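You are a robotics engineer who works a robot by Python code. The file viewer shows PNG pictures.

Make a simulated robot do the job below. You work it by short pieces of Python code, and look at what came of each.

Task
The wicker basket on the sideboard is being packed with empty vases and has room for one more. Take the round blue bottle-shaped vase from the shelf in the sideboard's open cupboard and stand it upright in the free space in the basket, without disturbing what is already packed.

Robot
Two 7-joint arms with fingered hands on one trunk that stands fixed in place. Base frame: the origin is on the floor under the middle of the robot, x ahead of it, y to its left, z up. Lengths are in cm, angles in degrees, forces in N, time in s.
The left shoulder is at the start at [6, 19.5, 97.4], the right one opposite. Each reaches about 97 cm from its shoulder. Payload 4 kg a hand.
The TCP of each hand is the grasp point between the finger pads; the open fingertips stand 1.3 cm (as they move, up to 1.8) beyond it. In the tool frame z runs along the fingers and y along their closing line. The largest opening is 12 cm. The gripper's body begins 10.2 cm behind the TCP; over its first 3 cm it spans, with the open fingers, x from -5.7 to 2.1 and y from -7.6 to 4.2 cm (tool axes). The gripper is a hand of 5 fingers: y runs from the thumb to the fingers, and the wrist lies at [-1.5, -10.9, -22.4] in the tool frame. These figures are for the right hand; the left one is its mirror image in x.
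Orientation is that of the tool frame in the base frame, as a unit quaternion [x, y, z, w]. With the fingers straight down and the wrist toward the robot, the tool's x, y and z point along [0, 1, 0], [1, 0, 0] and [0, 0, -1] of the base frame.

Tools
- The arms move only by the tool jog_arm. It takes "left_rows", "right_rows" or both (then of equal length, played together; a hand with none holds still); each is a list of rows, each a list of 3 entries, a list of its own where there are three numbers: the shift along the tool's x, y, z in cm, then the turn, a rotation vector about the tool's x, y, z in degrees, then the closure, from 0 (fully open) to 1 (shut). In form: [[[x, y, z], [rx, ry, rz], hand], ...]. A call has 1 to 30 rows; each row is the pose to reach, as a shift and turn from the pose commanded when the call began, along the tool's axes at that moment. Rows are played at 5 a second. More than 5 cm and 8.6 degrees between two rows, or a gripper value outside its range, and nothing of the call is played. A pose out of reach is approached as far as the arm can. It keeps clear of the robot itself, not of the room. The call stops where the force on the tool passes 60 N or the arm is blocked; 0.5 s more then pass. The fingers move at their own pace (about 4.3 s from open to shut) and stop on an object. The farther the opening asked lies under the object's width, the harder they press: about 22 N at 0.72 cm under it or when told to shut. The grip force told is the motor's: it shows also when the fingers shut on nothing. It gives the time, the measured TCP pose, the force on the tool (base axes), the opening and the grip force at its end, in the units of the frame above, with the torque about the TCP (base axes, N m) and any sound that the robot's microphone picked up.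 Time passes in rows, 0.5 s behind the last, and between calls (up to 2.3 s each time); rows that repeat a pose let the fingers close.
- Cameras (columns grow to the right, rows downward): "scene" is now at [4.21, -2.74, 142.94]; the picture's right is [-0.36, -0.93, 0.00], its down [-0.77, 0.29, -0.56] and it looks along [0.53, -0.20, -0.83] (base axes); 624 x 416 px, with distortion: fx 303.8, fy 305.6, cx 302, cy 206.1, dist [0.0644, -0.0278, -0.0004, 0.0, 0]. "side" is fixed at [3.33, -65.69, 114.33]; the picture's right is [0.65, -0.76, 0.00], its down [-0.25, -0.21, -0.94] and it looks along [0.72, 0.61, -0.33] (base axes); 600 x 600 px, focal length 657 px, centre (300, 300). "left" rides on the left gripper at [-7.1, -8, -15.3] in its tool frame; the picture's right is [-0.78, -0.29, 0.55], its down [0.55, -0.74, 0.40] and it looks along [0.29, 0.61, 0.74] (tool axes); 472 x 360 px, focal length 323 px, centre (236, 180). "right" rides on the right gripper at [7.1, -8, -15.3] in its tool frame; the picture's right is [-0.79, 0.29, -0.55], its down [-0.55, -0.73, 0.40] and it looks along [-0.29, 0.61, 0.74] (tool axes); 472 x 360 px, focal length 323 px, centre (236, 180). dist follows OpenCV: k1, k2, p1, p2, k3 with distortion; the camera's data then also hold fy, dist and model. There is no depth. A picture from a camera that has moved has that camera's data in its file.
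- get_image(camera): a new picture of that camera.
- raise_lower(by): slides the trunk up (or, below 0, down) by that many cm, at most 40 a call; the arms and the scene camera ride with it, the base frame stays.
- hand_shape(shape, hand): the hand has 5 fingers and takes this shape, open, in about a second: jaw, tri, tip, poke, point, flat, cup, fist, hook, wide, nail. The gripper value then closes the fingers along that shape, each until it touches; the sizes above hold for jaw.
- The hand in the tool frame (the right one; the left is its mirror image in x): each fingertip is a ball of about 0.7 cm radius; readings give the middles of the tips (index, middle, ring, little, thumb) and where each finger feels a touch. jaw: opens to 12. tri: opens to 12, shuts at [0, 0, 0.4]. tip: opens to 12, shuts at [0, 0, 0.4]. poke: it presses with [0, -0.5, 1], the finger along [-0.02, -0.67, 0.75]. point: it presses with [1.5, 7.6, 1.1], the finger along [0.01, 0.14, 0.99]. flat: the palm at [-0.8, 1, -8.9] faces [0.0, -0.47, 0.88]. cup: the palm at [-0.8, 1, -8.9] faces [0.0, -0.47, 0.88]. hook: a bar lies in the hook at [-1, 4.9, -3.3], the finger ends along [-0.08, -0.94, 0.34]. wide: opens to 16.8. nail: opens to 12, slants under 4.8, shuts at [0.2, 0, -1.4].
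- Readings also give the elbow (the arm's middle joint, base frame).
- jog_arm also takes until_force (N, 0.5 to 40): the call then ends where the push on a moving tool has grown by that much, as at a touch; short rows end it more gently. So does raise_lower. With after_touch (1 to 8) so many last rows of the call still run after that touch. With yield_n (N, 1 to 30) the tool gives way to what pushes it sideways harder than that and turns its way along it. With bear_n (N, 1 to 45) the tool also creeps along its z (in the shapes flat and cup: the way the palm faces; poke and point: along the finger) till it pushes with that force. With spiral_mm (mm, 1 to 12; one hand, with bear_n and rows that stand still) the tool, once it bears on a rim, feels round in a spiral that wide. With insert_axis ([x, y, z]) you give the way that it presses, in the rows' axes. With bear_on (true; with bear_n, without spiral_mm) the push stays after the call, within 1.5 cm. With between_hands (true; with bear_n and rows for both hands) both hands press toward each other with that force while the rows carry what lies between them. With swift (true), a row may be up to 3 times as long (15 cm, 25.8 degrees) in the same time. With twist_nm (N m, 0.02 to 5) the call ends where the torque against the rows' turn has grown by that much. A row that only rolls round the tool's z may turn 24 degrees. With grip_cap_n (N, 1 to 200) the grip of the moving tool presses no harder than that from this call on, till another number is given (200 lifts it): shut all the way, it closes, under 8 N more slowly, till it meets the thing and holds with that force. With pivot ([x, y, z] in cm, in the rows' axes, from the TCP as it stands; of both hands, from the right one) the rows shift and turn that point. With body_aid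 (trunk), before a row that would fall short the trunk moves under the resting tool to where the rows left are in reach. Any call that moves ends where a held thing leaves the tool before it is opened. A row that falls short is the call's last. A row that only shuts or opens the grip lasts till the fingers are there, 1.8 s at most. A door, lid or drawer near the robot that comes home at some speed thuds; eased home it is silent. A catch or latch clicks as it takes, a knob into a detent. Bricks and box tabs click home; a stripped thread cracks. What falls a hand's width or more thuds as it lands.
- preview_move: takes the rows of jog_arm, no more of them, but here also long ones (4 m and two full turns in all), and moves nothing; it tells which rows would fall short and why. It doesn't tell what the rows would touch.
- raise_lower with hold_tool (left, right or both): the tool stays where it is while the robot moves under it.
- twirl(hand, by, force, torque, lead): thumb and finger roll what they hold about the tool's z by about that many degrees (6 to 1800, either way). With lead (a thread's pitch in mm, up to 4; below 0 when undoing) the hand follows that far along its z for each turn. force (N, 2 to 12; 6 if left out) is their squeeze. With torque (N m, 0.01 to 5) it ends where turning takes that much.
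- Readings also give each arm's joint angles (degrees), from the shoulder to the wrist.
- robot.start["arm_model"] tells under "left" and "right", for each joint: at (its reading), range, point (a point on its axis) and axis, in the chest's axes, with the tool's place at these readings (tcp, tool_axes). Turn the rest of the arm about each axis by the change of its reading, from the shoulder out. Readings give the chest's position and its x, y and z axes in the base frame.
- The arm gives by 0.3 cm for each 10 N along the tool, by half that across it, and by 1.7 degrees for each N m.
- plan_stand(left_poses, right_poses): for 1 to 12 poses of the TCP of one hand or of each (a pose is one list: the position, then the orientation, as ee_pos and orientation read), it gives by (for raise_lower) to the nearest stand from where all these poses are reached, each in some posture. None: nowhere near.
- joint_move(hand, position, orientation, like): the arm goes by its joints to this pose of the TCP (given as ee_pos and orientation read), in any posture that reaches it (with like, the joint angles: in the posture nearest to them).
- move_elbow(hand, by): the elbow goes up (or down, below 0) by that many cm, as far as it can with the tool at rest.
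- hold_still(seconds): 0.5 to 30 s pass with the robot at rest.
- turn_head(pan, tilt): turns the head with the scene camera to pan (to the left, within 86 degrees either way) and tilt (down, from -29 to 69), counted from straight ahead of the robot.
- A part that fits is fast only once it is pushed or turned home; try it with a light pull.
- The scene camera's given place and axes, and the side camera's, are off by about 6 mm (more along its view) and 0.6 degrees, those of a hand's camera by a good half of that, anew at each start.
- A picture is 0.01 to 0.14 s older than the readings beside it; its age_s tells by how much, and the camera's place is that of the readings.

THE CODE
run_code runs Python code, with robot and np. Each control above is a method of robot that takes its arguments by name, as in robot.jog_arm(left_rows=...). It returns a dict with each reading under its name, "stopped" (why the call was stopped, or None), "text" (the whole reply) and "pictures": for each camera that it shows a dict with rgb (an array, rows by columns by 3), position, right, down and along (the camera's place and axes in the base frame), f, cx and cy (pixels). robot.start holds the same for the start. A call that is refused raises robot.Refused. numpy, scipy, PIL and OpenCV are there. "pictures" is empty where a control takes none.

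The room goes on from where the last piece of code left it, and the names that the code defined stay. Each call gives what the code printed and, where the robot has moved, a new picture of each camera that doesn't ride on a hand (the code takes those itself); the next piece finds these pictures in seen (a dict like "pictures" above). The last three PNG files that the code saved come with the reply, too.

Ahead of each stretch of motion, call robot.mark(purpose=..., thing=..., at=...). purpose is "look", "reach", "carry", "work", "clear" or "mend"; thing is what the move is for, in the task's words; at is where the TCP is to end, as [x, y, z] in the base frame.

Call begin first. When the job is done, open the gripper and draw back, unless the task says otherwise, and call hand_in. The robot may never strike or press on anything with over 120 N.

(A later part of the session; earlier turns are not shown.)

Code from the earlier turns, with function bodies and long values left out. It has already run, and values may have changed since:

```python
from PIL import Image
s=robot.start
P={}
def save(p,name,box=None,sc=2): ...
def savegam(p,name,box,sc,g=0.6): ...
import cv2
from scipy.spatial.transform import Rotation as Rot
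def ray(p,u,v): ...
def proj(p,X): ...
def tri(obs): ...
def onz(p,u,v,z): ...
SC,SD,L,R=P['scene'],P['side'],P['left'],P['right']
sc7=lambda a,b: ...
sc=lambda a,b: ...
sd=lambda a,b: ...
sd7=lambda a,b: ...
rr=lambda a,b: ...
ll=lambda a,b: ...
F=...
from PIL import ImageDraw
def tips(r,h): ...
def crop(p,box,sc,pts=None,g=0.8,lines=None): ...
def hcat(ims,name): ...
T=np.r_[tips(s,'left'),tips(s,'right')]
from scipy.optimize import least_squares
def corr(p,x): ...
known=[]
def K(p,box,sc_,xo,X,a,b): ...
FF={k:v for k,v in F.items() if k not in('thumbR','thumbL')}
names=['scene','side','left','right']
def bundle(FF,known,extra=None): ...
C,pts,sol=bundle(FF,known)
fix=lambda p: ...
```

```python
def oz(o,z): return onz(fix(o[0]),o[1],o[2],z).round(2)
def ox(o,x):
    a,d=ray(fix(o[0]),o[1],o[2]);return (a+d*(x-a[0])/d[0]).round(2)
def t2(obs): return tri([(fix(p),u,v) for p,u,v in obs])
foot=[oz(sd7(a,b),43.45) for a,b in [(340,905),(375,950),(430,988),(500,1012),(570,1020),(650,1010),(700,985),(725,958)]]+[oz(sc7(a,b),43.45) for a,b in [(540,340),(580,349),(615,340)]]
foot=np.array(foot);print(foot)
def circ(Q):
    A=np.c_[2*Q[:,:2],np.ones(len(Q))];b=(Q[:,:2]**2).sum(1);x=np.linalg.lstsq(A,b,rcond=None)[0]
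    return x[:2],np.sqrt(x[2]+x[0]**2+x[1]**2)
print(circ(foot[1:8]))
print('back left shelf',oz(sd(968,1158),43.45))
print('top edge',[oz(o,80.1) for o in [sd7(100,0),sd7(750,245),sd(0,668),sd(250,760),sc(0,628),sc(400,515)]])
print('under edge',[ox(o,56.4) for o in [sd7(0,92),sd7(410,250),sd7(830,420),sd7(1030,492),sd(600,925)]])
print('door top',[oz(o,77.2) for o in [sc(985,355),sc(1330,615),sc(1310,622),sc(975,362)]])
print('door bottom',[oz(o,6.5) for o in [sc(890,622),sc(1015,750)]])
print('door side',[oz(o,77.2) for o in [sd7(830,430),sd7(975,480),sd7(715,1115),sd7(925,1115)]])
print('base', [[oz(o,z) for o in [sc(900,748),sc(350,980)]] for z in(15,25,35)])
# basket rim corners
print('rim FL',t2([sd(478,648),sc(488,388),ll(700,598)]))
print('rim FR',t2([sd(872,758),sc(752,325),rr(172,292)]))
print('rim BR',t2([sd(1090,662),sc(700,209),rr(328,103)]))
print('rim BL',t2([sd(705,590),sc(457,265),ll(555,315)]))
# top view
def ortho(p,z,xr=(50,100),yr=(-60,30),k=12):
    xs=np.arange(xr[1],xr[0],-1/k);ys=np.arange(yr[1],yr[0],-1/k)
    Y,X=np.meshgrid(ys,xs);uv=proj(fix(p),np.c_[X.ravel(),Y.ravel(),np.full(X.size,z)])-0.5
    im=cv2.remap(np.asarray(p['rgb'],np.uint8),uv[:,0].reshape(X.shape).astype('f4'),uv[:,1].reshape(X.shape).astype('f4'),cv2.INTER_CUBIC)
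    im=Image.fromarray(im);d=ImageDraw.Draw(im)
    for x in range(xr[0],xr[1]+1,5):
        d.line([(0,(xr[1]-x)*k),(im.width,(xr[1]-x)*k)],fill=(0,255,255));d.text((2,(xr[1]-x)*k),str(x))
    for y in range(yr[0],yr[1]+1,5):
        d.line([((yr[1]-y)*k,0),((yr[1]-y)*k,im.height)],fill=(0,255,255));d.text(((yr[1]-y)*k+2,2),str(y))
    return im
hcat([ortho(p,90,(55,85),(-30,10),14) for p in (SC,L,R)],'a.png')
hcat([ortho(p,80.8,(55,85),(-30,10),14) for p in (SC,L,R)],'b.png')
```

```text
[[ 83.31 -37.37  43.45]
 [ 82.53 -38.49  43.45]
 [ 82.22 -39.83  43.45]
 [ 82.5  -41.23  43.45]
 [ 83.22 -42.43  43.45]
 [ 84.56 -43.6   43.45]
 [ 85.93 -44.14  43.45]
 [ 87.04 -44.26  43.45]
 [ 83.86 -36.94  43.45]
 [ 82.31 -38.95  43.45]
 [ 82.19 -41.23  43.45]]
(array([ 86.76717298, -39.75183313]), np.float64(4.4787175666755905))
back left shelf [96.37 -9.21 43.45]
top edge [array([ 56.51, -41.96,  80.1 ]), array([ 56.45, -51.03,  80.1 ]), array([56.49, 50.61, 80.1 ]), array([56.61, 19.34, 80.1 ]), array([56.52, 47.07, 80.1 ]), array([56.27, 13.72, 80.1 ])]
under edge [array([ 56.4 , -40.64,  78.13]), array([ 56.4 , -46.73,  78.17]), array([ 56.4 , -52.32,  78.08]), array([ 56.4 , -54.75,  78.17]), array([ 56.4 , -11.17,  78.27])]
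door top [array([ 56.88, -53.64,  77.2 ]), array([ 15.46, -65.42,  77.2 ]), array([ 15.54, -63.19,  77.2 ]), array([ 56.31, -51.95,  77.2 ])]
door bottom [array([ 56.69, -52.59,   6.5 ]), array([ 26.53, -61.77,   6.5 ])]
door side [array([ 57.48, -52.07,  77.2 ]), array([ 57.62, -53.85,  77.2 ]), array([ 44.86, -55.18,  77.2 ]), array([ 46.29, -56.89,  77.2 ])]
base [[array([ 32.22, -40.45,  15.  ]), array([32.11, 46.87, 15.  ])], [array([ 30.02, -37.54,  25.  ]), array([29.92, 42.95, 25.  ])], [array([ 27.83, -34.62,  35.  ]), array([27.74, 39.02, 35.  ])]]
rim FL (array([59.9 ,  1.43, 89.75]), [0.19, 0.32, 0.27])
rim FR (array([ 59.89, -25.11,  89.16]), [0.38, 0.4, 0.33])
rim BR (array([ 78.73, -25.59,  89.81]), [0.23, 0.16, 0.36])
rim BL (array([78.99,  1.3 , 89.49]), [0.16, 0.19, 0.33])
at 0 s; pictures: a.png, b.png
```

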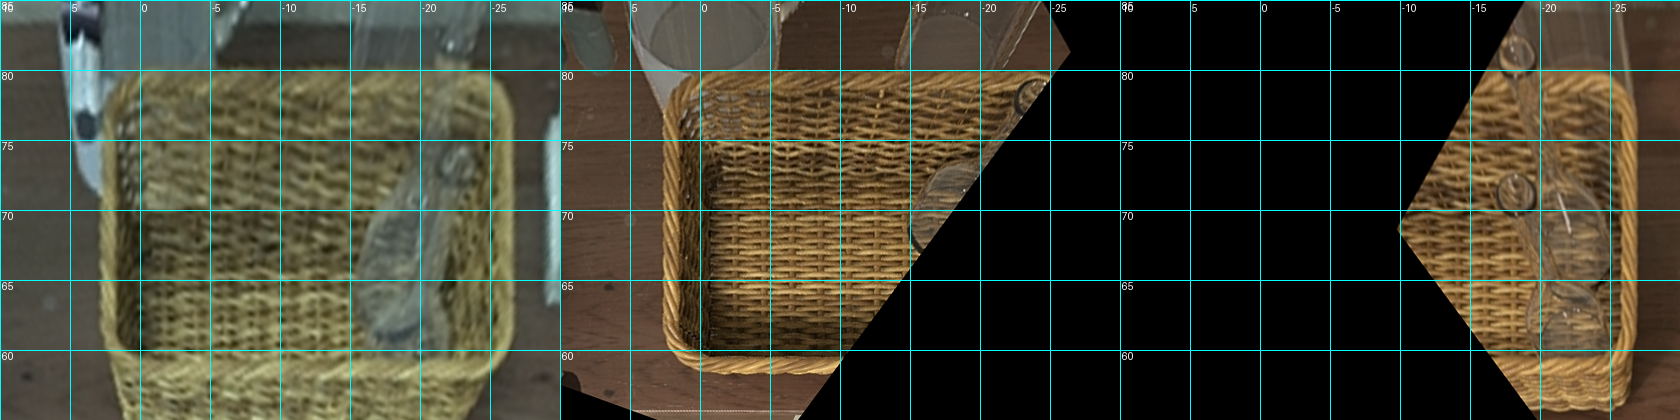

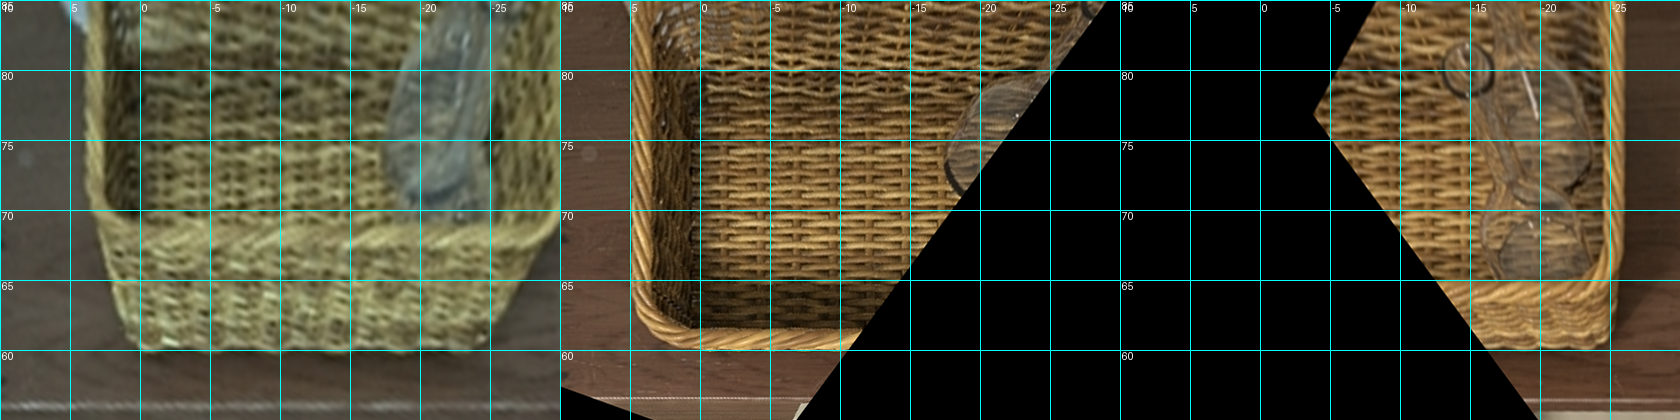

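```python
sil=[(405,255),(360,295),(320,335),(280,378),(250,420),(230,470),(220,530),(220,580),(228,630),(250,700),(280,780),(310,850),(340,910)]
def profile(obs,c,zs):
    out=[]
    for z in zs:
        Q=np.array([onz(fix(o[0]),o[1],o[2],z) for o in obs])
        # densify
        t=np.linspace(0,len(Q)-1,300);Qd=np.c_[[np.interp(t,np.arange(len(Q)),Q[:,i]) for i in range(2)]].T
        d=np.linalg.norm(Qd-c,axis=1);out.append((round(z-43.45,1),round(d.min(),2),round(t[d.argmin()],1)))
    return out
for o in profile([sd7(*a) for a in sil],np.array([86.6,-39.8]),np.arange(43.45,64,1)):print([float(a) for a in o])
print('tall vase rim',t2([sd(1113,402),sc(618,57)]))
print('jug rim',t2([sd(800,393),ll(437,140)]))
print('candle',t2([sd(402,600),sc(293,386)]))
print('lamp',oz(sd(150,575),80.1))
print('bin', [oz(sc(1238,425),z) for z in(25,30,35)])
print('white thing',[[oz(sc(*a),z) for a in [(1560,400),(1310,595),(1355,945),(1430,1040)]] for z in (0,45,75,90)])
save(P['scene'],'a.png',(440,120,624,416),4)
```

```text
[0.0, 4.09, 11.6]
[1.0, 4.58, 10.8]
[2.0, 5.03, 10.3]
[3.0, 5.45, 9.7]
[4.0, 5.85, 9.2]
[5.0, 6.22, 8.6]
[6.0, 6.55, 7.7]
[7.0, 6.71, 6.5]
[8.0, 6.71, 5.4]
[9.0, 6.56, 4.3]
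[10.0, 6.17, 2.8]
[11.0, 5.64, 2.1]
[12.0, 5.08, 1.4]
[13.0, 4.48, 0.5]
[14.0, 3.88, 0.0]
[15.0, 3.7, 0.0]
[16.0, 4.14, 0.0]
[17.0, 5.04, 0.0]
[18.0, 6.2, 0.0]
[19.0, 7.5, 0.0]
[20.0, 8.89, 0.0]
tall vase rim (array([ 88.68, -20.92, 102.03]), [0.03, 0.03])
jug rim (array([8.634e+01, 2.000e-02, 1.009e+02]), [0.24, 0.24])
candle (array([68.83, 19.09, 87.84]), [0.09, 0.09])
lamp [79.51 68.71 80.1 ]
bin [array([  63.39, -129.75,   25.  ]), array([  60.87, -124.37,   30.  ]), array([  58.36, -119.  ,   35.  ])]
white thing [[array([  54.13, -233.03,    0.  ]), array([  33.74, -138.44,    0.  ]), array([-18.07, -98.1 ,   0.  ]), array([-31.83, -98.96,   0.  ])], [array([  38.38, -160.55,   45.  ]), array([ 24.42, -95.79,  45.  ]), array([-11.05, -68.18,  45.  ]), array([-20.46, -68.77,  45.  ])], [array([  27.88, -112.23,   75.  ]), array([ 18.21, -67.36,  75.  ]), array([ -6.37, -48.23,  75.  ]), array([-12.89, -48.64,  75.  ])], [array([ 22.63, -88.07,  90.  ]), array([ 15.1 , -53.15,  90.  ]), array([ -4.02, -38.25,  90.  ]), array([ -9.1 , -38.57,  90.  ])]]
at 0 s; pictures: a.png
```

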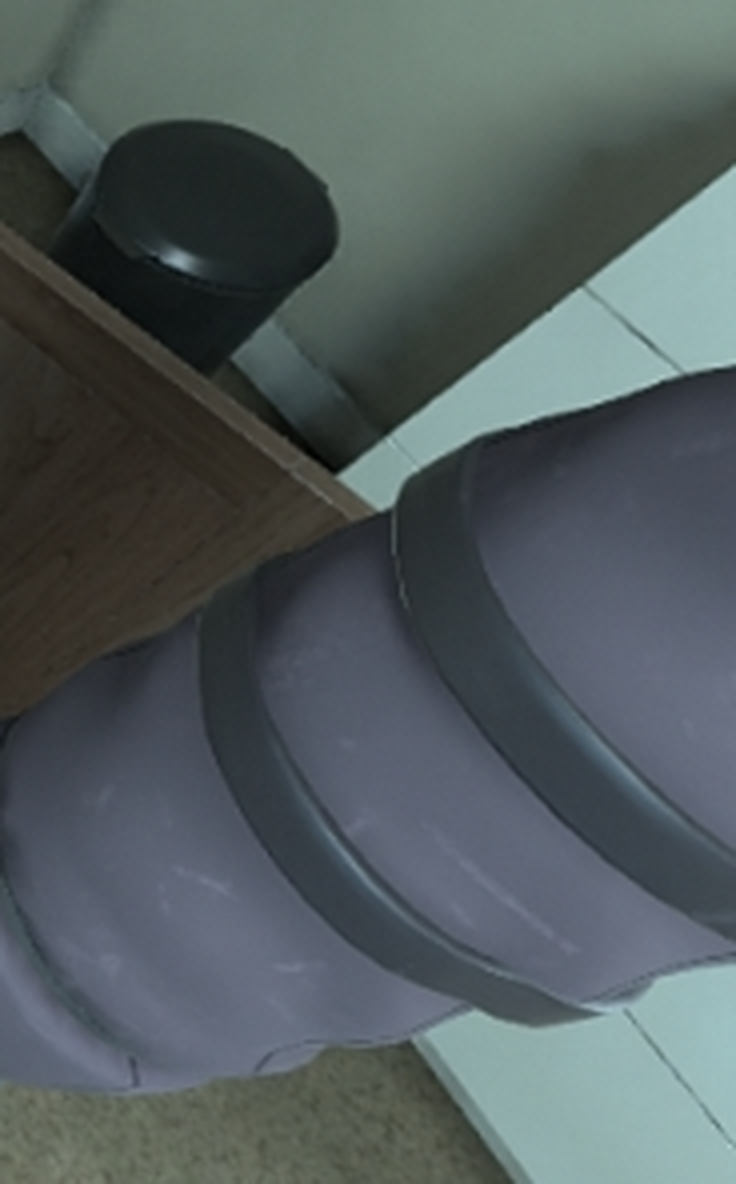

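```python
AM=s['arm_model']
def fk(h,q,chest=np.array([0.08,0,97.39])):
    m=AM[h];Rm=np.eye(3);t=np.zeros(3);ps=[];ax=[]
    for i in range(7):
        a=np.array(m['axis'][i]);a=a/np.linalg.norm(a);p=np.array(m['point'][i])
        ps.append(Rm@p+t+chest);ax.append(Rm@a)
        Ri=Rot.from_rotvec(a*np.radians(q[i]-m['at'][i])).as_matrix()
        t=t+Rm@(p-Ri@p);Rm=Rm@Ri
    return Rm@np.array(m['tcp'])+t+chest,Rm@np.array(m['tool_axes']).T,np.array(ps),np.array(ax)
def side_R(yaw,pitch=0):
    R0=np.array([[0,0,1],[0,-1,0],[1,0,0.]]).T
    return Rot.from_euler('z',yaw,degrees=True)*Rot.from_euler('y',pitch,degrees=True)*Rot.from_matrix(R0)
def row(p0,R0,p,R1,g):
    return [[float(round(a,3)) for a in R0.inv().apply(np.array(p)-p0)],[float(round(a,3)) for a in np.degrees((R0.inv()*R1).as_rotvec())],float(g)]
pR=np.array(s['right_ee_pos']);RR=Rot.from_quat(s['right_orientation'])
pL=np.array(s['left_ee_pos']);RL=Rot.from_quat(s['left_orientation'])
def ik(h,p,R1,q0,chest=np.array([0.08,0,97.39]),n=60):
    q=np.array(q0,float);lim=np.array(AM[h]['range'])
    for _ in range(n):
        t,M,ps,ax=fk(h,q,chest)
        e=np.r_[p-t,20*(R1*Rot.from_matrix(M).inv()).as_rotvec()]
        if np.linalg.norm(e)<.02:break
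        J=np.r_[np.cross(ax,t-ps).T,20*ax.T]
        dq=J.T@np.linalg.solve(J@J.T+1*np.eye(6),e)
        dq=np.degrees(dq);dq*=min(1,8/np.abs(dq).max())
        q=np.clip(q+dq,lim[:,0],lim[:,1])
    return q,np.linalg.norm(e),ps
print(fk('right',s['right_joint angles'])[0])
for yaw in (0,15,30):
    print(yaw,robot.plan_stand(right_poses=[[86.6,-39.8,61]+list(side_R(yaw).as_quat())])['text'])
from scipy.spatial.transform import Slerp
R1=side_R(45);sl=Slerp([0,1],Rot.concatenate([RR,R1]))
W=[([48,-32,90],sl(.4)),([48,-27,75],sl(.8)),([52,-25,63],R1),([65,-32,61],side_R(28)),([75,-39,61],side_R(15)),([86.6,-39.8,61],side_R(15))]
r=robot.preview_move(right_rows=[row(pR,RR,p,Q,0.3) for p,Q in W]);print(r)
```

```text
[ 48.72280612 -37.57303671 106.27939016]
0 by: -30.0
15 by: -30.0
30 by: -30.0
{'stopped': None, 'text': 'every row is in reach\nright fingertips at the last pose, as now bent (base frame): [[88.7, -46.1, 61.8], [88.7, -46.1, 60.1], [88.3, -46.4, 58.4], [86.6, -46.9, 56.9], [85.0, -33.3, 61.1]]', 'every row is in reach': '', 'right fingertips at the last pose, as now bent (base frame)': [[88.7, -46.1, 61.8], [88.7, -46.1, 60.1], [88.3, -46.4, 58.4], [86.6, -46.9, 56.9], [85.0, -33.3, 61.1]], 'pictures': {}}
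at 0 s; pictures: scene, side
```

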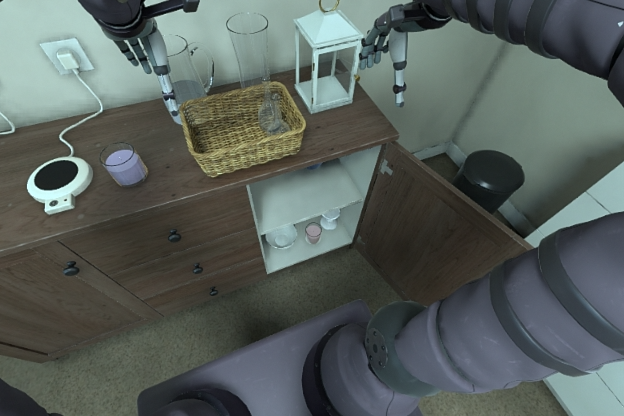

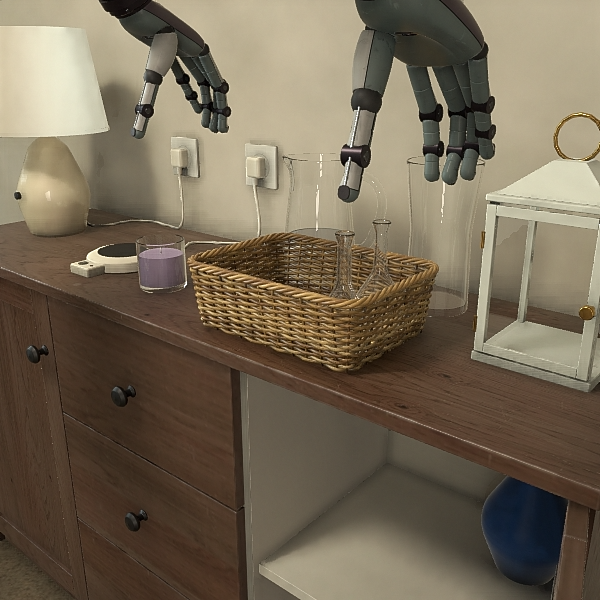

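```python
def dens(p0,R0,W,ds=2,da=4):
    out=[]
    for p,Q in W:
        p=np.array(p,float);n=int(np.ceil(max(np.linalg.norm(p-p0)/ds,np.degrees((R0.inv()*Q).magnitude())/da,1)))
        sl=Slerp([0,1],Rot.concatenate([R0,Q]))
        for i in range(1,n+1): out.append((p0+(p-p0)*i/n,sl(i/n),i==n))
        p0,R0=p,Q
    return out
def boxd(X,lo,hi):
    X=np.atleast_2d(X);d=np.maximum(np.maximum(np.array(lo)-X,X-np.array(hi)),0);return np.linalg.norm(d,axis=1)
dd=np.array([15.5-56.9,-64.3+52.9]);dl=np.linalg.norm(dd);dd/=dl
def env(X):
    X=np.atleast_2d(X);rel=X[:,:2]-[56.9,-52.9];D=np.c_[rel@dd,rel@[-dd[1],dd[0]],X[:,2]]
    def cyl(c,r,z0,z1):
        return np.hypot(np.maximum(np.linalg.norm(X[:,:2]-c,axis=1)-r,0),np.maximum(np.maximum(z0-X[:,2],X[:,2]-z1),0))
    return {'top':boxd(X,[56.3,-55,78],[99,90,80.2]),'ceil':boxd(X,[59,-53,76.2],[99,0,78]),'shelf':boxd(X,[61,-52,41.5],[97,-9,43.45]),
    'lwall':boxd(X,[57.5,-9.1,0],[99,90,80]),'rwall':boxd(X,[58,-54,0],[99,-51.6,80]),'door':boxd(D,[0,-1.2,5],[46,1.2,78]),
    'base':boxd(X,[-40,-42,0],[32,46,35]),'basket':boxd(X,[58.4,-26.7,80],[80,2.7,90.3]),'gv1':cyl([65.5,-20.4],1.5,80,95.8),'gv2':cyl([73.7,-20.4],1.5,80,95.8),
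    'lantern':boxd(X,[74,-49,80],[89,-33,111]),'jug':cyl([86.3,0],6,80,101),'tall':cyl([88.7,-20.9],5.5,80,102),'candle':cyl([68.8,19.1],4.5,80,88),'lamp':cyl([79.5,68.7],16,80,125)}
def armclear(ps):
    t=np.linspace(0,1,20)[:,None]
    X=np.r_[ps[1]+(ps[3]-ps[1])*t,ps[3]+(ps[4]-ps[3])*t,ps[4]+(ps[5]-ps[4])*t]
    e=env(X);k=min(e,key=lambda k:e[k].min());return k,round(float(e[k].min()),1)
def sim(h,q,p0,R0,W,dz,verbose=True):
    ch=np.array([0.08,0,97.39+dz])
    for p,Q,last in dens(p0,R0,W):
        q,e,ps=ik(h,p,Q,q,ch)
        if last and verbose: print(p.round(0),'q',q.round(0),'err',round(e,1),'elb',ps[3].round(0),'wr',ps[5].round(0),armclear(ps))
    return q
W2=W+[([65,-34,63],side_R(25)),([46,-22,64],side_R(45)),([45,-15,85],side_R(45)),([48,-10,110],side_R(35)),([69,-8,110],side_R(15)),([69,-8,98],side_R(15))]
for dz in (0,-10,-20,-30):
    print('dz',dz);sim('right',s['right_joint angles'],pR+[0,0,dz],RR,W2,dz)
```

```text
dz 0
[ 48. -32.  90.] q [-10.  -5. -40. 125.  66.  26. -68.] err 0.0 elb [  6. -34. 130.] wr [ 31. -42. 105.] ('door', 32.0)
[ 48. -27.  75.] q [  20.   46.  -37.  129.  123.   91. -102.] err 0.0 elb [ 31. -38. 114.] wr [ 26. -38.  79.] ('door', 21.5)
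[ 52. -25.  63.] q [ 32.  75. -22. 107. 136. 103. -96.] err 0.0 elb [ 35. -40.  96.] wr [ 29. -33.  62.] ('door', 17.0)
[ 65. -32.  61.] q [ 32.  78. -13.  92. 155.  89. -93.] err 0.0 elb [ 35. -39.  94.] wr [ 40. -33.  60.] ('door', 16.3)
[ 75. -39.  61.] q [  36.   82.   -2.   73.  164.   74. -100.] err 0.0 elb [ 34. -40.  91.] wr [ 51. -34.  60.] ('top', 12.9)
[ 87. -40.  61.] q [ 33.  98.   2.  33. 164.  49. -98.] err 0.0 elb [ 35. -34.  83.] wr [ 62. -35.  59.] ('top', 9.3)
[ 65. -34.  63.] q [  45.   75.    0.   94.  147.   84. -104.] err 0.0 elb [ 31. -44.  94.] wr [ 40. -34.  62.] ('door', 13.5)
[ 46. -22.  64.] q [  46.   75.  -11.  115.  122.  101. -112.] err 0.0 elb [ 30. -45.  94.] wr [ 23. -30.  63.] ('door', 15.1)
[ 45. -15.  85.] q [  42.   46.    0.  147.  130.   97. -122.] err 2.2 elb [ 27. -44. 112.] wr [ 23. -24.  83.] ('door', 28.4)
[ 48. -10. 110.] q [  68.   68.   91.  147.  164.   98. -172.] err 19.3 elb [ 21. -51. 100.] wr [ 30. -17. 108.] ('door', 24.2)
[ 69.  -8. 110.] q [  36.   78.   80.  122.  164.  104. -172.] err 12.6 elb [ 36. -38.  98.] wr [ 41.  -4. 107.] ('basket', 19.5)
[69. -8. 98.] q [  39.   85.   67.  120.  164.  104. -172.] err 4.6 elb [ 36. -38.  92.] wr [44. -3. 96.] ('basket', 16.0)
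dz -10
[ 48. -32.  90.] q [  0. -16. -16. 123.  29.  24. -22.] err 0.0 elb [ -1. -32. 120.] wr [ 31. -42. 105.] ('door', 32.0)
[ 48. -27.  75.] q [ -76.  -41. -121.  136.  109.   37. -120.] err 0.0 elb [  3. -51. 103.] wr [ 26. -38.  79.] ('door', 19.3)
[ 52. -25.  63.] q [ -89.  -76. -139.  119.  103.   49. -127.] err 0.0 elb [  8. -54.  81.] wr [ 29. -33.  62.] ('door', 10.9)
[ 65. -32.  61.] q [-101.  -84. -136.  102.  125.   56. -136.] err 0.0 elb [ 15. -52.  77.] wr [ 40. -33.  60.] ('door', 10.9)
[ 75. -39.  61.] q [-115.  -84. -137.   85.  142.   61. -134.] err 0.0 elb [ 23. -49.  78.] wr [ 51. -34.  60.] ('door', 10.2)
[ 87. -40.  61.] q [-129.  -84. -143.   57.  148.   49. -124.] err 8.2 elb [ 30. -44.  79.] wr [ 61. -41.  61.] ('door', 9.0)
[ 65. -34.  63.] q [-110.  -72. -147.  106.  134.   67. -127.] err 0.0 elb [ 20. -52.  84.] wr [ 40. -34.  62.] ('door', 9.6)
[ 46. -22.  64.] q [ -87.  -73. -147.  129.  103.   58. -132.] err 0.0 elb [  6. -55.  83.] wr [ 23. -30.  63.] ('door', 11.6)
[ 45. -15.  85.] q [ -84.  -45. -121.  147.  137.   64. -141.] err 12.9 elb [  6. -52. 101.] wr [ 27. -29.  82.] ('door', 20.7)
[ 48. -10. 110.] q [ 43. -50.  40. 140. 144.  18. -45.] err 0.0 elb [-11. -10. 117.] wr [ 23. -14. 108.] ('basket', 39.4)
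[ 69.  -8. 110.] q [ 91. -67.  74. 107. 164.   2. -29.] err 0.0 elb [ 10.   6. 112.] wr [ 45.  -3. 108.] ('basket', 22.8)
[69. -8. 98.] q [ 95. -84.  78. 116. 164.  11. -11.] err 0.8 elb [ 13.  11. 103.] wr [45. -4. 97.] ('basket', 15.4)
dz -20
[ 48. -32.  90.] q [  7. -21.  -3. 114.  17.  35.  -3.] err 0.0 elb [ -3. -30. 110.] wr [ 31. -42. 105.] ('door', 32.0)
[ 48. -27.  75.] q [-60. -62. -71. 139.  55. -12. -55.] err 0.0 elb [ -6. -52.  84.] wr [ 26. -38.  79.] ('door', 16.3)
[ 52. -25.  63.] q [ -72.  -84. -101.  145.  -18.  -31.   -3.] err 0.0 elb [ -1. -53.  68.] wr [ 29. -33.  62.] ('door', 15.2)
[ 65. -32.  61.] q [ -93.  -84. -104.  127.  -20.  -50.    2.] err 0.0 elb [ 11. -53.  68.] wr [ 40. -33.  60.] ('door', 10.7)
[ 75. -39.  61.] q [-107.  -84. -103.  106.  -17.  -57.    4.] err 0.0 elb [ 20. -51.  69.] wr [ 51. -34.  60.] ('door', 10.6)
[ 87. -40.  61.] q [-125.  -84. -107.   78.  -16.  -47.   10.] err 0.0 elb [ 29. -45.  71.] wr [ 62. -35.  60.] ('door', 11.6)
[ 65. -34.  63.] q [ -96.  -74. -106.  127.  -18.  -57.   11.] err 0.0 elb [ 13. -54.  74.] wr [ 40. -34.  61.] ('door', 9.4)
[ 46. -22.  64.] q [ -60.  -84. -101.  147.  -16.  -30.   -9.] err 11.2 elb [ -8. -51.  69.] wr [ 24. -36.  61.] ('door', 18.0)
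[ 45. -15.  85.] q [-86. -84. -51. 147.  46. -63. -29.] err 11.5 elb [  6. -54.  71.] wr [ 26. -28.  86.] ('door', 11.3)
[ 48. -10. 110.] q [-111.  -41.  -38.  122.   66.  -82.  -23.] err 0.0 elb [ 16. -47.  98.] wr [ 23. -14. 108.] ('door', 25.1)
[ 69.  -8. 110.] q [-129.  -37.  -83.   98.   46.  -92.  -17.] err 24.6 elb [ 22. -42.  99.] wr [ 47. -17. 103.] ('basket', 17.3)
[69. -8. 98.] q [-129.  -57.  -81.  113.   28. -103.  -15.] err 21.1 elb [ 27. -45.  89.] wr [ 46. -15.  92.] ('basket', 12.2)
dz -30
[ 48. -32.  90.] q [  9. -20.   4. 100.  10.  47.   9.] err 0.0 elb [ -3. -30. 100.] wr [ 31. -42. 105.] ('door', 32.0)
[ 48. -27.  75.] q [-41. -39. -47. 135.  54.   1. -28.] err 0.0 elb [ -8. -44.  89.] wr [ 26. -38.  79.] ('door', 21.9)
[ 52. -25.  63.] q [-72. -84. -80. 145.  18. -31. -26.] err 0.0 elb [ -1. -53.  60.] wr [ 29. -33.  62.] ('door', 14.2)
[ 65. -32.  61.] q [-91. -84. -87. 129.   2. -49. -16.] err 0.0 elb [ 10. -54.  59.] wr [ 40. -33.  60.] ('door', 10.5)
[ 75. -39.  61.] q [-105.  -84.  -88.  109.   -3.  -56.  -13.] err 0.0 elb [ 19. -52.  60.] wr [ 51. -34.  60.] ('door', 10.1)
[ 87. -40.  61.] q [-122.  -84.  -91.   82.   -4.  -45.  -12.] err 0.0 elb [ 28. -47.  61.] wr [ 62. -35.  60.] ('door', 10.4)
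[ 65. -34.  63.] q [-91. -78. -86. 129.   3. -52. -11.] err 0.0 elb [ 10. -54.  63.] wr [ 40. -34.  61.] ('door', 9.8)
[ 46. -22.  64.] q [-62. -84. -76. 147.  23. -32. -28.] err 10.8 elb [ -7. -52.  61.] wr [ 25. -36.  62.] ('door', 16.3)
[ 45. -15.  85.] q [-94. -70. -37. 146.  61. -68. -29.] err 0.0 elb [ 11. -54.  71.] wr [ 22. -23.  83.] ('door', 9.7)
[ 48. -10. 110.] q [-112.  -33.  -36.  103.   73.  -78.  -34.] err 0.0 elb [ 14. -44.  92.] wr [ 23. -14. 108.] ('door', 23.3)
[ 69.  -8. 110.] q [-129.  -28.  -84.   84.   54.  -88.  -26.] err 29.9 elb [ 19. -40.  93.] wr [ 47. -20. 102.] ('basket', 16.3)
[69. -8. 98.] q [-129.  -40.  -83.  101.   44.  -94.  -16.] err 23.9 elb [ 23. -43.  88.] wr [ 47. -17.  92.] ('basket', 11.5)
at 0 s; pictures: none, as the robot has not moved
```

```python
def handpts(p,Q,h='right',op=8.7):
    pts=[[x,y,z] for x in(-5.8,2.4) for y,z in[(op,1.2),(op,-4),(op-1,-8),(4.2,-13),(-3,-17)]]+[[0,-op+1.2,1.2],[0,-7.6,-6],[0,-7.6,-12]]
    pts+=[[9.5,-8+a,-15.3+b] for a in(-2.5,2.5) for b in(-2.5,2.5)]
    pts=np.array(pts,float)
    if h=='left':pts[:,0]*=-1
    return p+Q.apply(pts)
def handclear(p,Q,h='right',op=8.7):
    e=env(handpts(p,Q,h,op));k=min(e,key=lambda k:e[k].min());return k,round(float(e[k].min()),1)
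q0=np.array(s['right_joint angles'])
pre=np.array([48,-33,93.]);Rpre=side_R(42)
for seed in ([30,35,-20,130,-60,-80,70],[45,40,0,130,-60,-80,70],[60,45,20,130,-60,-80,70],[75,50,35,130,-60,-80,50]):
    q,e,ps=ik('right',pre,Rpre,seed);print('\n',q.round(0),round(e,2),'elb',ps[3].round(0),'wr',ps[5].round(0))
    Wb=[([65,-36,63],side_R(28)),([76,-41,63],side_R(15)),([86.6,-39.8,63],side_R(15)),([65,-36,64.5],side_R(28)),([46,-31,64.5],side_R(48))]
    q2=sim('right',q,pre-[0,0,30],Rpre,Wb,-30)
    Wc=[([48,-24,112],side_R(45)),([69,-8,115],side_R(20)),([69,-8,100.5],side_R(20))]
    sim('right',q2,np.array([46,-31,94.5]),side_R(48),Wc,0)
q1,e,ps=ik('right',pre,Rpre,[45,40,0,130,-60,-80,70])
for t in np.linspace(0,1,11):
    p,M,ps,_=fk('right',q0+(q1-q0)*t);print(round(t,1),p.round(1),M[:,2].round(2),handclear(p,Rot.from_matrix(M)))
```

```text
[ 24.  12. -16. 147. -46. -81.  82.] 6.5 elb [ 15. -36. 127.] wr [ 27. -43.  93.]
[ 65. -36.  63.] q [ 12.  26.  -8. 129. -11. -69.  78.] err 0.0 elb [ 24. -34.  94.] wr [ 40. -37.  62.] ('door', 18.7)
[ 76. -41.  63.] q [  9.  38.  -7. 104.   9. -59.  70.] err 0.0 elb [ 30. -32.  90.] wr [ 52. -36.  62.] ('top', 12.1)
[ 87. -40.  63.] q [  7.  50.  -6.  79.  15. -46.  64.] err 0.0 elb [ 35. -30.  85.] wr [ 62. -35.  62.] ('top', 6.4)
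[ 65. -36.  64.] q [ 12.  24.  -7. 129. -11. -67.  78.] err 0.0 elb [ 23. -34.  95.] wr [ 40. -37.  63.] ('door', 18.7)
[ 46. -31.  64.] q [ 23.   7. -21. 147. -56. -79.  85.] err 8.4 elb [ 12. -35.  98.] wr [ 26. -45.  66.] ('door', 14.7)
[ 48. -24. 112.] q [-31. -36. -25. 147.  10. -24.  47.] err 1.9 elb [ -9. -40. 122.] wr [ 25. -33. 111.] ('basket', 40.0)
[ 69.  -8. 115.] q [-38.  19.  -8. 107.  58. -58.  29.] err 0.0 elb [ 18. -22. 131.] wr [ 44.  -5. 113.] ('basket', 27.2)
[ 69.  -8. 100.] q [-34.  35.  -9. 115.  46. -70.  53.] err 0.0 elb [ 25. -17. 127.] wr [44. -5. 99.] ('basket', 16.6)

 [ 43.  11.   3. 147. -46. -78.  80.] 6.69 elb [ 14. -37. 127.] wr [ 27. -43.  93.]
[ 65. -36.  63.] q [ 29.  25.  11. 129. -12. -66.  71.] err 0.0 elb [ 22. -38.  93.] wr [ 40. -37.  62.] ('door', 18.7)
[ 76. -41.  63.] q [ 23.  37.  11. 104.   7. -59.  60.] err 0.0 elb [ 28. -36.  89.] wr [ 52. -36.  62.] ('top', 12.8)
[ 87. -40.  63.] q [ 18.  49.  12.  79.  12. -47.  53.] err 0.0 elb [ 34. -34.  84.] wr [ 62. -35.  61.] ('top', 7.1)
[ 65. -36.  64.] q [ 29.  23.  12. 129. -11. -64.  71.] err 0.0 elb [ 21. -37.  94.] wr [ 40. -37.  63.] ('door', 18.7)
[ 46. -31.  64.] q [ 44.   6.   0. 147. -56. -76.  84.] err 8.6 elb [ 11. -36.  98.] wr [ 26. -45.  66.] ('door', 14.6)
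[ 48. -24. 112.] q [ -7. -30.  -8. 147. -14. -32.  78.] err 7.1 elb [ -8. -32. 127.] wr [ 26. -34. 114.] ('basket', 41.1)
[ 69.  -8. 115.] q [-17.  19.  15. 107.  55. -63.  25.] err 0.0 elb [ 20. -25. 130.] wr [ 44.  -5. 113.] ('basket', 27.2)
[ 69.  -8. 100.] q [-15.  33.  13. 115.  42. -76.  45.] err 0.0 elb [ 27. -22. 125.] wr [44. -5. 99.] ('basket', 16.6)

 [ 62.  11.  22. 147. -47. -75.  78.] 6.86 elb [ 12. -39. 126.] wr [ 27. -43.  93.]
[ 65. -36.  63.] q [ 46.  27.  30. 129. -12. -64.  63.] err 0.0 elb [ 20. -41.  92.] wr [ 40. -37.  62.] ('door', 18.7)
[ 76. -41.  63.] q [ 37.  38.  29. 105.   6. -58.  50.] err 0.0 elb [ 26. -41.  87.] wr [ 52. -36.  61.] ('top', 13.6)
[ 87. -40.  63.] q [ 29.  51.  28.  80.  10. -48.  42.] err 0.0 elb [ 32. -38.  82.] wr [ 62. -35.  61.] ('top', 8.2)
[ 65. -36.  64.] q [ 46.  24.  31. 129. -11. -62.  63.] err 0.0 elb [ 19. -41.  93.] wr [ 40. -37.  63.] ('door', 18.7)
[ 46. -31.  64.] q [ 65.   6.  21. 147. -56. -74.  83.] err 8.7 elb [ 10. -37.  98.] wr [ 26. -45.  66.] ('door', 14.6)
[ 48. -24. 112.] q [ 32. -29.  20. 147. -32. -45. 103.] err 10.0 elb [ -5. -23. 131.] wr [ 26. -34. 116.] ('basket', 41.7)
[ 69.  -8. 115.] q [ 11.  24.  50. 108.  49. -72.  17.] err 0.0 elb [ 23. -30. 127.] wr [ 44.  -5. 113.] ('basket', 27.2)
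[ 69.  -8. 100.] q [ 10.  39.  43. 117.  34. -85.  32.] err 0.0 elb [ 30. -30. 121.] wr [44. -5. 99.] ('basket', 16.6)

 [ 83.  13.  44. 147. -47. -71.  75.] 7.06 elb [ 10. -40. 126.] wr [ 27. -44.  93.]
[ 65. -36.  63.] q [ 61.  31.  48. 129. -11. -60.  54.] err 0.0 elb [ 18. -45.  89.] wr [ 40. -37.  62.] ('door', 17.4)
[ 76. -41.  63.] q [ 49.  42.  45. 105.   4. -58.  40.] err 0.0 elb [ 25. -44.  84.] wr [ 52. -36.  61.] ('top', 14.5)
[ 87. -40.  63.] q [ 38.  54.  43.  80.   7. -48.  32.] err 0.0 elb [ 31. -41.  79.] wr [ 62. -35.  61.] ('top', 9.5)
[ 65. -36.  64.] q [ 62.  28.  50. 129. -10. -59.  54.] err 0.0 elb [ 17. -44.  90.] wr [ 40. -37.  63.] ('door', 17.9)
[ 46. -31.  64.] q [ 88.   7.  45. 147. -56. -72.  82.] err 8.9 elb [  9. -38.  98.] wr [ 26. -45.  66.] ('door', 14.5)
[ 48. -24. 112.] q [ 74. -40.  49. 147. -40. -65. 124.] err 10.2 elb [  3. -10. 131.] wr [ 28. -32. 117.] ('basket', 40.9)
[ 69.  -8. 115.] q [ 93. -70.  92. 107.  58. -13.  84.] err 0.0 elb [ 12.   7. 120.] wr [ 44.  -5. 114.] ('basket', 27.2)
[ 69.  -8. 100.] q [102. -73. 111. 114.  55. -34.  95.] err 0.0 elb [ 17.   8. 117.] wr [44. -5. 99.] ('basket', 16.6)
0.0 [ 48.7 -37.6 106.3] [ 0. -0. -1.] ('lantern', 16.6)
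0.1 [ 51.7 -39.  103.5] [ 0.1   0.05 -0.99] ('lantern', 13.3)
0.2 [ 54.1 -40.2 101. ] [ 0.21  0.1  -0.97] ('lantern', 10.9)
0.3 [ 55.9 -40.9  98.9] [ 0.31  0.15 -0.94] ('lantern', 9.2)
0.4 [ 57.1 -41.2  97. ] [ 0.42  0.22 -0.88] ('lantern', 8.2)
0.5 [ 57.7 -41.   95.6] [ 0.52  0.3  -0.8 ] ('lantern', 8.0)
0.6 [ 57.7 -40.4  94.7] [ 0.61  0.39 -0.69] ('lantern', 8.5)
0.7 [ 57.  -39.5  94.3] [ 0.68  0.48 -0.55] ('basket', 9.6)
0.8 [ 55.6 -38.5  94.5] [ 0.74  0.56 -0.39] ('basket', 9.3)
0.9 [ 53.6 -37.6  95.2] [ 0.76  0.61 -0.2 ] ('basket', 10.4)
1.0 [ 50.9 -37.   96.6] [0.77 0.64 0.02] ('top', 11.7)
at 0 s; pictures: none, as the robot has not moved
```

```python
_,_,ps,ax=fk('right',q0)
def raydist(o,p,a):
    c,d=ray(fix(o[0]),o[1],o[2]);n=np.cross(d,a);n/=np.linalg.norm(n)
    t=np.linalg.lstsq(np.c_[a,-d],c-p,rcond=None)[0][0]
    return round(abs((c-p)@n),1),round(t,1)
print('forearm',[raydist(sc(*a),ps[4],ax[4]) for a in[(1135,47),(1200,82),(1270,105),(1380,143),(1510,190)]])
print('upper',[raydist(sc(*a),ps[2],ax[2]) for a in[(1110,750),(1240,665),(1400,575),(1550,530),(1150,980),(1450,940)]])
def links(h,q,ch):
    t,M,ps,ax=fk(h,q,ch)
    on=lambda p,a,X:p+a*((X-p)@a)
    u1=on(ps[2],ax[2],ps[3]);f0=on(ps[4],ax[4],ps[3]);f1=on(ps[4],ax[4],ps[5])
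    return [(ps[1],u1),(f0,f1),(f1,ps[5]),(ps[5],ps[6])]
def armclear2(h,q,ch):
    t=np.linspace(0,1,25)[:,None]
    X=np.concatenate([a+(b-a)*t for a,b in links(h,q,ch)])
    e=env(X);ks=sorted(e,key=lambda k:e[k].min())[:2];return [(k,round(float(e[k].min()),1)) for k in ks]
def nullsweep(p,Q,q,ch,sgn,n=14):
    out=[];prev=None
    for i in range(n):
        q,e,ps=ik('right',p,Q,q,ch)
        if e>.3:break
        out.append(q.copy())
        t,M,ps,ax=fk('right',q,ch);J=np.r_[np.cross(ax,t-ps).T,20*ax.T]
        v=np.linalg.svd(J)[2][-1]
        if prev is None: v*=np.sign(v[2])*sgn
        else: v*=np.sign(v@prev)
        prev=v;q=q+v*30
    return out
for dz in(0,-10,-20,-30):
    ch=np.array([.08,0,97.39+dz]);print('dz',dz)
    for q in nullsweep(np.array([86.6,-39.8,64]),side_R(15),np.array([10,70,-5,60,10,-50,70.]),ch,1,7):
        print('  ',q.round(0),fk('right',q,ch)[2][3].round(0),armclear2('right',q,ch))
```

```text
forearm [(np.float64(3.9), np.float64(17.1)), (np.float64(4.1), np.float64(13.0)), (np.float64(3.9), np.float64(9.7)), (np.float64(3.6), np.float64(5.4)), (np.float64(3.5), np.float64(1.3))]
upper [(np.float64(4.5), np.float64(-1.2)), (np.float64(6.2), np.float64(6.9)), (np.float64(7.2), np.float64(13.4)), (np.float64(6.9), np.float64(17.1)), (np.float64(4.6), np.float64(-3.1)), (np.float64(3.2), np.float64(9.1))]
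dz 0
   [ 17.  91.  -5.  46.   5. -54.  73.] [ 39. -28.  90.] [('top', 2.3), ('ceil', 3.3)]
   [ 27.  89.  16.  49.  -9. -55.  61.] [ 38. -32.  89.] [('top', 2.8), ('ceil', 3.5)]
   [ 37.  91.  37.  53. -23. -52.  49.] [ 35. -36.  87.] [('top', 4.1), ('ceil', 4.3)]
   [ 45.  97.  58.  55. -35. -47.  36.] [ 33. -38.  84.] [('ceil', 5.5), ('top', 5.8)]
   [ 52. 106.  78.  58. -47. -40.  23.] [ 30. -38.  79.] [('ceil', 6.4), ('top', 7.4)]
   [ 54. 117.  98.  59. -56. -30.  10.] [ 28. -36.  75.] [('ceil', 7.0), ('top', 8.5)]
   [ 54. 118. 100.  59. -57. -29.   9.] [ 27. -36.  75.] [('ceil', 7.0), ('top', 8.6)]
dz -10
   [ 13.  74.  -6.  65.   8. -56.  72.] [ 40. -29.  90.] [('top', 1.9), ('ceil', 3.0)]
   [ 25.  73.  15.  67.  -2. -56.  58.] [ 38. -35.  89.] [('top', 2.6), ('ceil', 3.3)]
   [ 37.  76.  36.  69. -11. -55.  44.] [ 35. -39.  86.] [('top', 4.1), ('ceil', 4.3)]
   [ 47.  83.  56.  71. -20. -51.  29.] [ 32. -43.  82.] [('ceil', 5.6), ('top', 6.1)]
   [ 55.  93.  74.  72. -27. -45.  13.] [ 29. -43.  75.] [('ceil', 6.7), ('top', 8.0)]
   [ 58. 106.  92.  73. -31. -37.  -5.] [ 27. -42.  69.] [('ceil', 7.2), ('top', 9.0)]
   [ 58. 117. 110.  73. -31. -28. -24.] [ 26. -38.  65.] [('ceil', 7.8), ('top', 9.6)]
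dz -20
   [  9.  61.  -7.  75.  11. -52.  69.] [ 38. -29.  89.] [('top', 2.9), ('ceil', 3.6)]
   [ 22.  60.  14.  76.   5. -53.  55.] [ 36. -35.  87.] [('top', 3.5), ('ceil', 4.0)]
   [ 36.  63.  36.  77.  -1. -53.  41.] [ 34. -40.  84.] [('ceil', 4.7), ('top', 4.7)]
   [ 47.  70.  56.  78.  -7. -51.  25.] [ 31. -44.  79.] [('ceil', 5.8), ('top', 6.5)]
   [ 55.  81.  74.  79. -11. -47.   7.] [ 29. -46.  73.] [('ceil', 6.9), ('top', 8.4)]
   [ 59.  94.  91.  80. -14. -42. -12.] [ 27. -45.  66.] [('ceil', 7.3), ('top', 9.1)]
   [ 59. 107. 108.  80. -15. -37. -32.] [ 27. -42.  59.] [('ceil', 8.2), ('top', 10.0)]
dz -30
   [  5.  49.  -8.  79.  16. -45.  65.] [ 35. -29.  85.] [('top', 4.6), ('ceil', 5.0)]
   [ 19.  48.  14.  79.  13. -47.  51.] [ 33. -35.  84.] [('top', 4.9), ('ceil', 5.0)]
   [ 33.  51.  36.  80.  10. -47.  36.] [ 32. -40.  81.] [('ceil', 5.4), ('top', 5.8)]
   [ 45.  58.  56.  81.   6. -48.  21.] [ 30. -44.  77.] [('ceil', 6.2), ('top', 7.1)]
   [ 53.  69.  75.  81.   3. -47.   3.] [ 29. -46.  70.] [('ceil', 7.1), ('top', 8.8)]
   [ 57.  83.  92.  82.  -0. -46. -16.] [ 28. -47.  62.] [('ceil', 7.5), ('door', 8.8)]
   [ 57.  97. 109.  82.  -2. -43. -36.] [ 28. -44.  55.] [('ceil', 8.5), ('top', 10.3)]
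at 0 s; pictures: none, as the robot has not moved
```

```python
def sim(h,q,p0,R0,W,dz,op=8.7):
    ch=np.array([0.08,0,97.39+dz]);worst=[]
    for p,Q,last in dens(p0,R0,W):
        q,e,ps=ik(h,p,Q,q,ch)
        if last: print(p.round(0),'q',q.round(0),'err',round(e,1),'elb',ps[3].round(0),armclear2(h,q,ch),handclear(p,Q,h,op))
    return q
pre=np.array([44.5,-29,93.]);Rpre=side_R(72)
for seed in ([100,55,75,140,10,0,0],[105,70,85,140,10,0,0],[105,85,95,140,10,0,0]):
    q,e,ps=ik('right',pre,Rpre,seed);print('\n',q.round(0),round(e,2),'elb',ps[3].round(0),'wr',ps[5].round(0))
    for t in np.linspace(0,1,6):
        p,M,ps,_=fk('right',q0+(q-q0)*t);print('   ',round(t,1),p.round(1),M[:,2].round(2),handclear(p,Rot.from_matrix(M)))
    Wb=[([44.5,-29,63.1],Rpre),([56,-32,63],side_R(52)),([66,-37,63],side_R(32)),([76,-41,63],side_R(15)),([86.6,-39.8,63],side_R(15)),([76,-38,64.5],side_R(22)),([65,-35,64.5],side_R(35)),([55,-31,64.5],side_R(55)),([46,-28,64.5],side_R(72))]
    q2=sim('right',q,pre-[0,0,30],Rpre,Wb,-30)
    Wc=[([48,-24,112],side_R(62)),([58,-13,116],side_R(40)),([69,-7.5,115],side_R(20)),([69,-7.5,100.5],side_R(20))]
    sim('right',q2,np.array([46,-28,94.5]),side_R(72),Wc,0,7)
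print('left')
qL=np.array(s['left_joint angles'])
sim('left',qL,pL,RL,[([42,32,107.3],RL)],0)
print(robot.preview_move(left_rows=[row(pL,RL,[42,32,107.3],RL,0)])['text'])
```

```text
[121.  70. 100. 132.   6.  21.  -5.] 0.0 elb [ -8. -52.  99.] wr [ 27. -47.  91.]
    0.0 [ 48.7 -37.6 106.3] [ 0. -0. -1.] ('lantern', 16.6)
    0.2 [ 49.  -33.   90.4] [-0.26  0.17 -0.95] ('basket', 3.5)
    0.4 [ 45.5 -26.9  79.2] [-0.39  0.46 -0.79] ('top', 1.0)
    0.6 [ 43.5 -21.1  77. ] [-0.32  0.77 -0.55] ('top', 2.7)
    0.8 [ 44.6 -20.9  82.9] [-0.06  0.96 -0.26] ('top', 4.0)
    1.0 [ 44.5 -29.   93. ] [ 0.31  0.95 -0.  ] ('basket', 6.5)
[ 44. -29.  63.] q [121.  70. 100. 132.   6.  21.  -5.] err 0.0 elb [ -8. -52.  69.] [('door', 11.9), ('rwall', 26.5)] ('door', 12.0)
[ 56. -32.  63.] q [107.  71.  97. 129.   8.  -8.  -7.] err 0.0 elb [ -0. -54.  67.] [('door', 9.9), ('rwall', 20.5)] ('door', 8.1)
[ 66. -37.  63.] q [ 92.  75.  94. 121.   6. -34. -10.] err 0.0 elb [  9. -55.  64.] [('door', 6.3), ('rwall', 15.0)] ('rwall', 3.8)
[ 76. -41.  63.] q [ 74.  80.  92. 106.   1. -53. -12.] err 0.0 elb [ 19. -52.  62.] [('door', 6.2), ('top', 11.4)] ('rwall', 1.1)
[ 87. -40.  63.] q [ 57.  82.  90.  82.  -1. -46. -13.] err 0.0 elb [ 28. -47.  63.] [('ceil', 8.4), ('door', 8.7)] ('rwall', 2.3)
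[ 76. -38.  64.] q [ 74.  78.  93. 106.   5. -46. -13.] err 0.0 elb [ 19. -52.  64.] [('door', 6.0), ('top', 10.3)] ('ceil', 2.2)
[ 65. -35.  64.] q [ 93.  74.  96. 123.   9. -33. -12.] err 0.0 elb [  8. -55.  66.] [('door', 6.4), ('rwall', 16.3)] ('rwall', 5.7)
[ 55. -31.  64.] q [108.  69.  98. 129.  12.  -5.  -9.] err 0.0 elb [ -0. -54.  69.] [('door', 10.1), ('rwall', 21.0)] ('door', 8.9)
[ 46. -28.  64.] q [118.  67. 101. 132.  11.  19.  -6.] err 0.0 elb [ -6. -53.  70.] [('door', 12.1), ('rwall', 25.4)] ('ceil', 10.3)
[ 48. -24. 112.] q [127.  48. 132. 134.  29.   3.   9.] err 0.0 elb [ -6. -48. 114.] [('basket', 32.7), ('gv1', 36.4)] ('gv1', 14.9)
[ 58. -13. 116.] q [100.  18. 129. 131.  42. -43.  22.] err 0.0 elb [  7. -40. 126.] [('gv1', 29.8), ('basket', 29.9)] ('gv1', 14.5)
[ 69.  -8. 115.] q [104. -32. 123. 106.  65. -42.  42.] err 0.0 elb [ 14. -11. 131.] [('basket', 24.4), ('gv1', 25.4)] ('gv1', 13.8)
[ 69.  -8. 100.] q [116. -49. 134. 113.  54. -53.  70.] err 0.0 elb [ 21.  -4. 126.] [('basket', 11.5), ('gv1', 18.6)] ('gv1', 3.4)

 [121.  71. 100. 133.   5.  21.  -3.] 0.0 elb [ -8. -52.  99.] wr [ 27. -47.  91.]
    0.0 [ 48.7 -37.6 106.3] [ 0. -0. -1.] ('lantern', 16.6)
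    0.2 [ 49.  -33.   90.3] [-0.26  0.17 -0.95] ('basket', 3.5)
    0.4 [ 45.5 -26.9  79.1] [-0.4   0.46 -0.79] ('top', 1.0)
    0.6 [ 43.4 -21.   76.9] [-0.33  0.77 -0.55] ('top', 2.7)
    0.8 [ 44.6 -20.8  82.8] [-0.06  0.96 -0.26] ('top', 4.0)
    1.0 [ 44.5 -29.   93. ] [ 0.31  0.95 -0.  ] ('basket', 6.5)
[ 44. -29.  63.] q [121.  71. 100. 133.   5.  21.  -3.] err 0.0 elb [ -8. -52.  69.] [('door', 12.1), ('rwall', 26.5)] ('door', 12.0)
[ 56. -32.  63.] q [107.  71.  97. 130.   6.  -9.  -5.] err 0.0 elb [ -0. -54.  67.] [('door', 10.0), ('rwall', 20.5)] ('door', 8.1)
[ 66. -37.  63.] q [ 92.  74.  94. 121.   5. -35.  -8.] err 0.0 elb [  9. -55.  65.] [('door', 6.3), ('rwall', 15.0)] ('rwall', 3.8)
[ 76. -41.  63.] q [ 74.  79.  91. 106.   1. -53. -11.] err 0.0 elb [ 19. -52.  63.] [('door', 6.1), ('top', 11.4)] ('rwall', 1.1)
[ 87. -40.  63.] q [ 57.  81.  89.  82.  -1. -46. -12.] err 0.0 elb [ 28. -47.  63.] [('ceil', 8.4), ('door', 8.7)] ('rwall', 2.3)
[ 76. -38.  64.] q [ 74.  76.  92. 106.   5. -46. -11.] err 0.0 elb [ 19. -52.  64.] [('door', 5.9), ('top', 10.2)] ('ceil', 2.2)
[ 65. -35.  64.] q [ 93.  73.  95. 123.   8. -33. -10.] err 0.0 elb [  8. -55.  66.] [('door', 6.3), ('rwall', 16.3)] ('rwall', 5.7)
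[ 55. -31.  64.] q [108.  69.  98. 130.  10.  -5.  -7.] err 0.0 elb [ -1. -54.  69.] [('door', 10.2), ('rwall', 21.0)] ('door', 8.9)
[ 46. -28.  64.] q [118.  68. 101. 132.   9.  19.  -5.] err 0.0 elb [ -6. -53.  70.] [('door', 12.2), ('rwall', 25.4)] ('ceil', 10.3)
[ 48. -24. 112.] q [127.  48. 132. 135.  27.   3.  11.] err 0.0 elb [ -6. -48. 114.] [('basket', 32.7), ('gv1', 36.4)] ('gv1', 14.9)
[ 58. -13. 116.] q [102.  17. 131. 131.  41. -43.  23.] err 0.0 elb [  7. -39. 127.] [('gv1', 29.8), ('basket', 29.9)] ('gv1', 14.5)
[ 69.  -8. 115.] q [106. -31. 126. 106.  65. -44.  41.] err 0.0 elb [ 14. -12. 131.] [('basket', 24.4), ('gv1', 25.4)] ('gv1', 13.8)
[ 69.  -8. 100.] q [117. -48. 135. 113.  54. -54.  69.] err 0.0 elb [ 21.  -5. 126.] [('basket', 11.5), ('gv1', 18.6)] ('gv1', 3.4)

 [121.  71. 100. 133.   3.  21.  -2.] 0.0 elb [ -8. -52.  98.] wr [ 27. -47.  91.]
    0.0 [ 48.7 -37.6 106.3] [ 0. -0. -1.] ('lantern', 16.6)
    0.2 [ 49.  -33.   90.2] [-0.26  0.16 -0.95] ('basket', 3.5)
    0.4 [ 45.4 -26.9  78.9] [-0.4   0.46 -0.79] ('top', 1.1)
    0.6 [ 43.4 -21.   76.8] [-0.33  0.77 -0.55] ('top', 2.7)
    0.8 [ 44.6 -20.8  82.7] [-0.06  0.96 -0.26] ('top', 3.9)
    1.0 [ 44.5 -29.   93. ] [ 0.31  0.95 -0.  ] ('basket', 6.5)
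[ 44. -29.  63.] q [121.  71. 101. 133.   3.  21.  -2.] err 0.0 elb [ -8. -52.  68.] [('door', 12.2), ('rwall', 26.5)] ('door', 12.0)
[ 56. -32.  63.] q [107.  71.  96. 130.   4.  -9.  -4.] err 0.0 elb [ -0. -54.  68.] [('door', 10.0), ('rwall', 20.5)] ('door', 8.1)
[ 66. -37.  63.] q [ 92.  73.  93. 122.   4. -35.  -7.] err 0.0 elb [  9. -55.  66.] [('door', 6.2), ('rwall', 15.0)] ('rwall', 3.8)
[ 76. -41.  63.] q [ 74.  78.  90. 106.   1. -53.  -9.] err 0.0 elb [ 19. -52.  64.] [('door', 6.0), ('top', 11.3)] ('rwall', 1.1)
[ 87. -40.  63.] q [ 57.  80.  88.  82.  -1. -46. -11.] err 0.0 elb [ 28. -47.  64.] [('ceil', 8.3), ('door', 8.6)] ('rwall', 2.3)
[ 76. -38.  64.] q [ 74.  75.  91. 106.   4. -47. -10.] err 0.0 elb [ 19. -52.  65.] [('door', 5.8), ('top', 10.2)] ('ceil', 2.2)
[ 65. -35.  64.] q [ 92.  72.  95. 123.   8. -33.  -8.] err 0.0 elb [  8. -55.  67.] [('door', 6.3), ('rwall', 16.3)] ('rwall', 5.7)
[ 55. -31.  64.] q [108.  69.  98. 130.   8.  -5.  -5.] err 0.0 elb [ -1. -54.  69.] [('door', 10.2), ('rwall', 21.0)] ('door', 8.9)
[ 46. -28.  64.] q [118.  68. 101. 132.   7.  18.  -3.] err 0.0 elb [ -6. -53.  70.] [('door', 12.3), ('rwall', 25.4)] ('ceil', 10.3)
[ 48. -24. 112.] q [127.  48. 132. 135.  25.   3.  12.] err 0.0 elb [ -7. -48. 114.] [('basket', 32.7), ('gv1', 36.4)] ('gv1', 14.9)
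[ 58. -13. 116.] q [104.  16. 132. 131.  41. -42.  25.] err 0.0 elb [  7. -39. 127.] [('gv1', 29.8), ('basket', 29.9)] ('gv1', 14.5)
[ 69.  -8. 115.] q [107. -30. 128. 106.  64. -45.  40.] err 0.0 elb [ 14. -13. 131.] [('basket', 24.4), ('gv1', 25.4)] ('gv1', 13.8)
[ 69.  -8. 100.] q [118. -47. 137. 113.  54. -55.  68.] err 0.0 elb [ 21.  -5. 126.] [('basket', 11.5), ('gv1', 18.6)] ('gv1', 3.4)
left
[ 42.  32. 107.] q [ -45.  -30.  -39.  110.  137.  -60. -172.] err 0.0 elb [ -3.  42. 123.] [('lamp', 39.9), ('candle', 48.2)] ('candle', 24.4)
every row is in reach
left fingertips at the last pose, as now bent (base frame): [[48.5, 31.5, 106.9], [48.5, 33.2, 106.9], [48.6, 34.9, 107.4], [48.7, 36.4, 109.2], [35.1, 32.1, 107.2]]
at 0 s; pictures: scene, side
```

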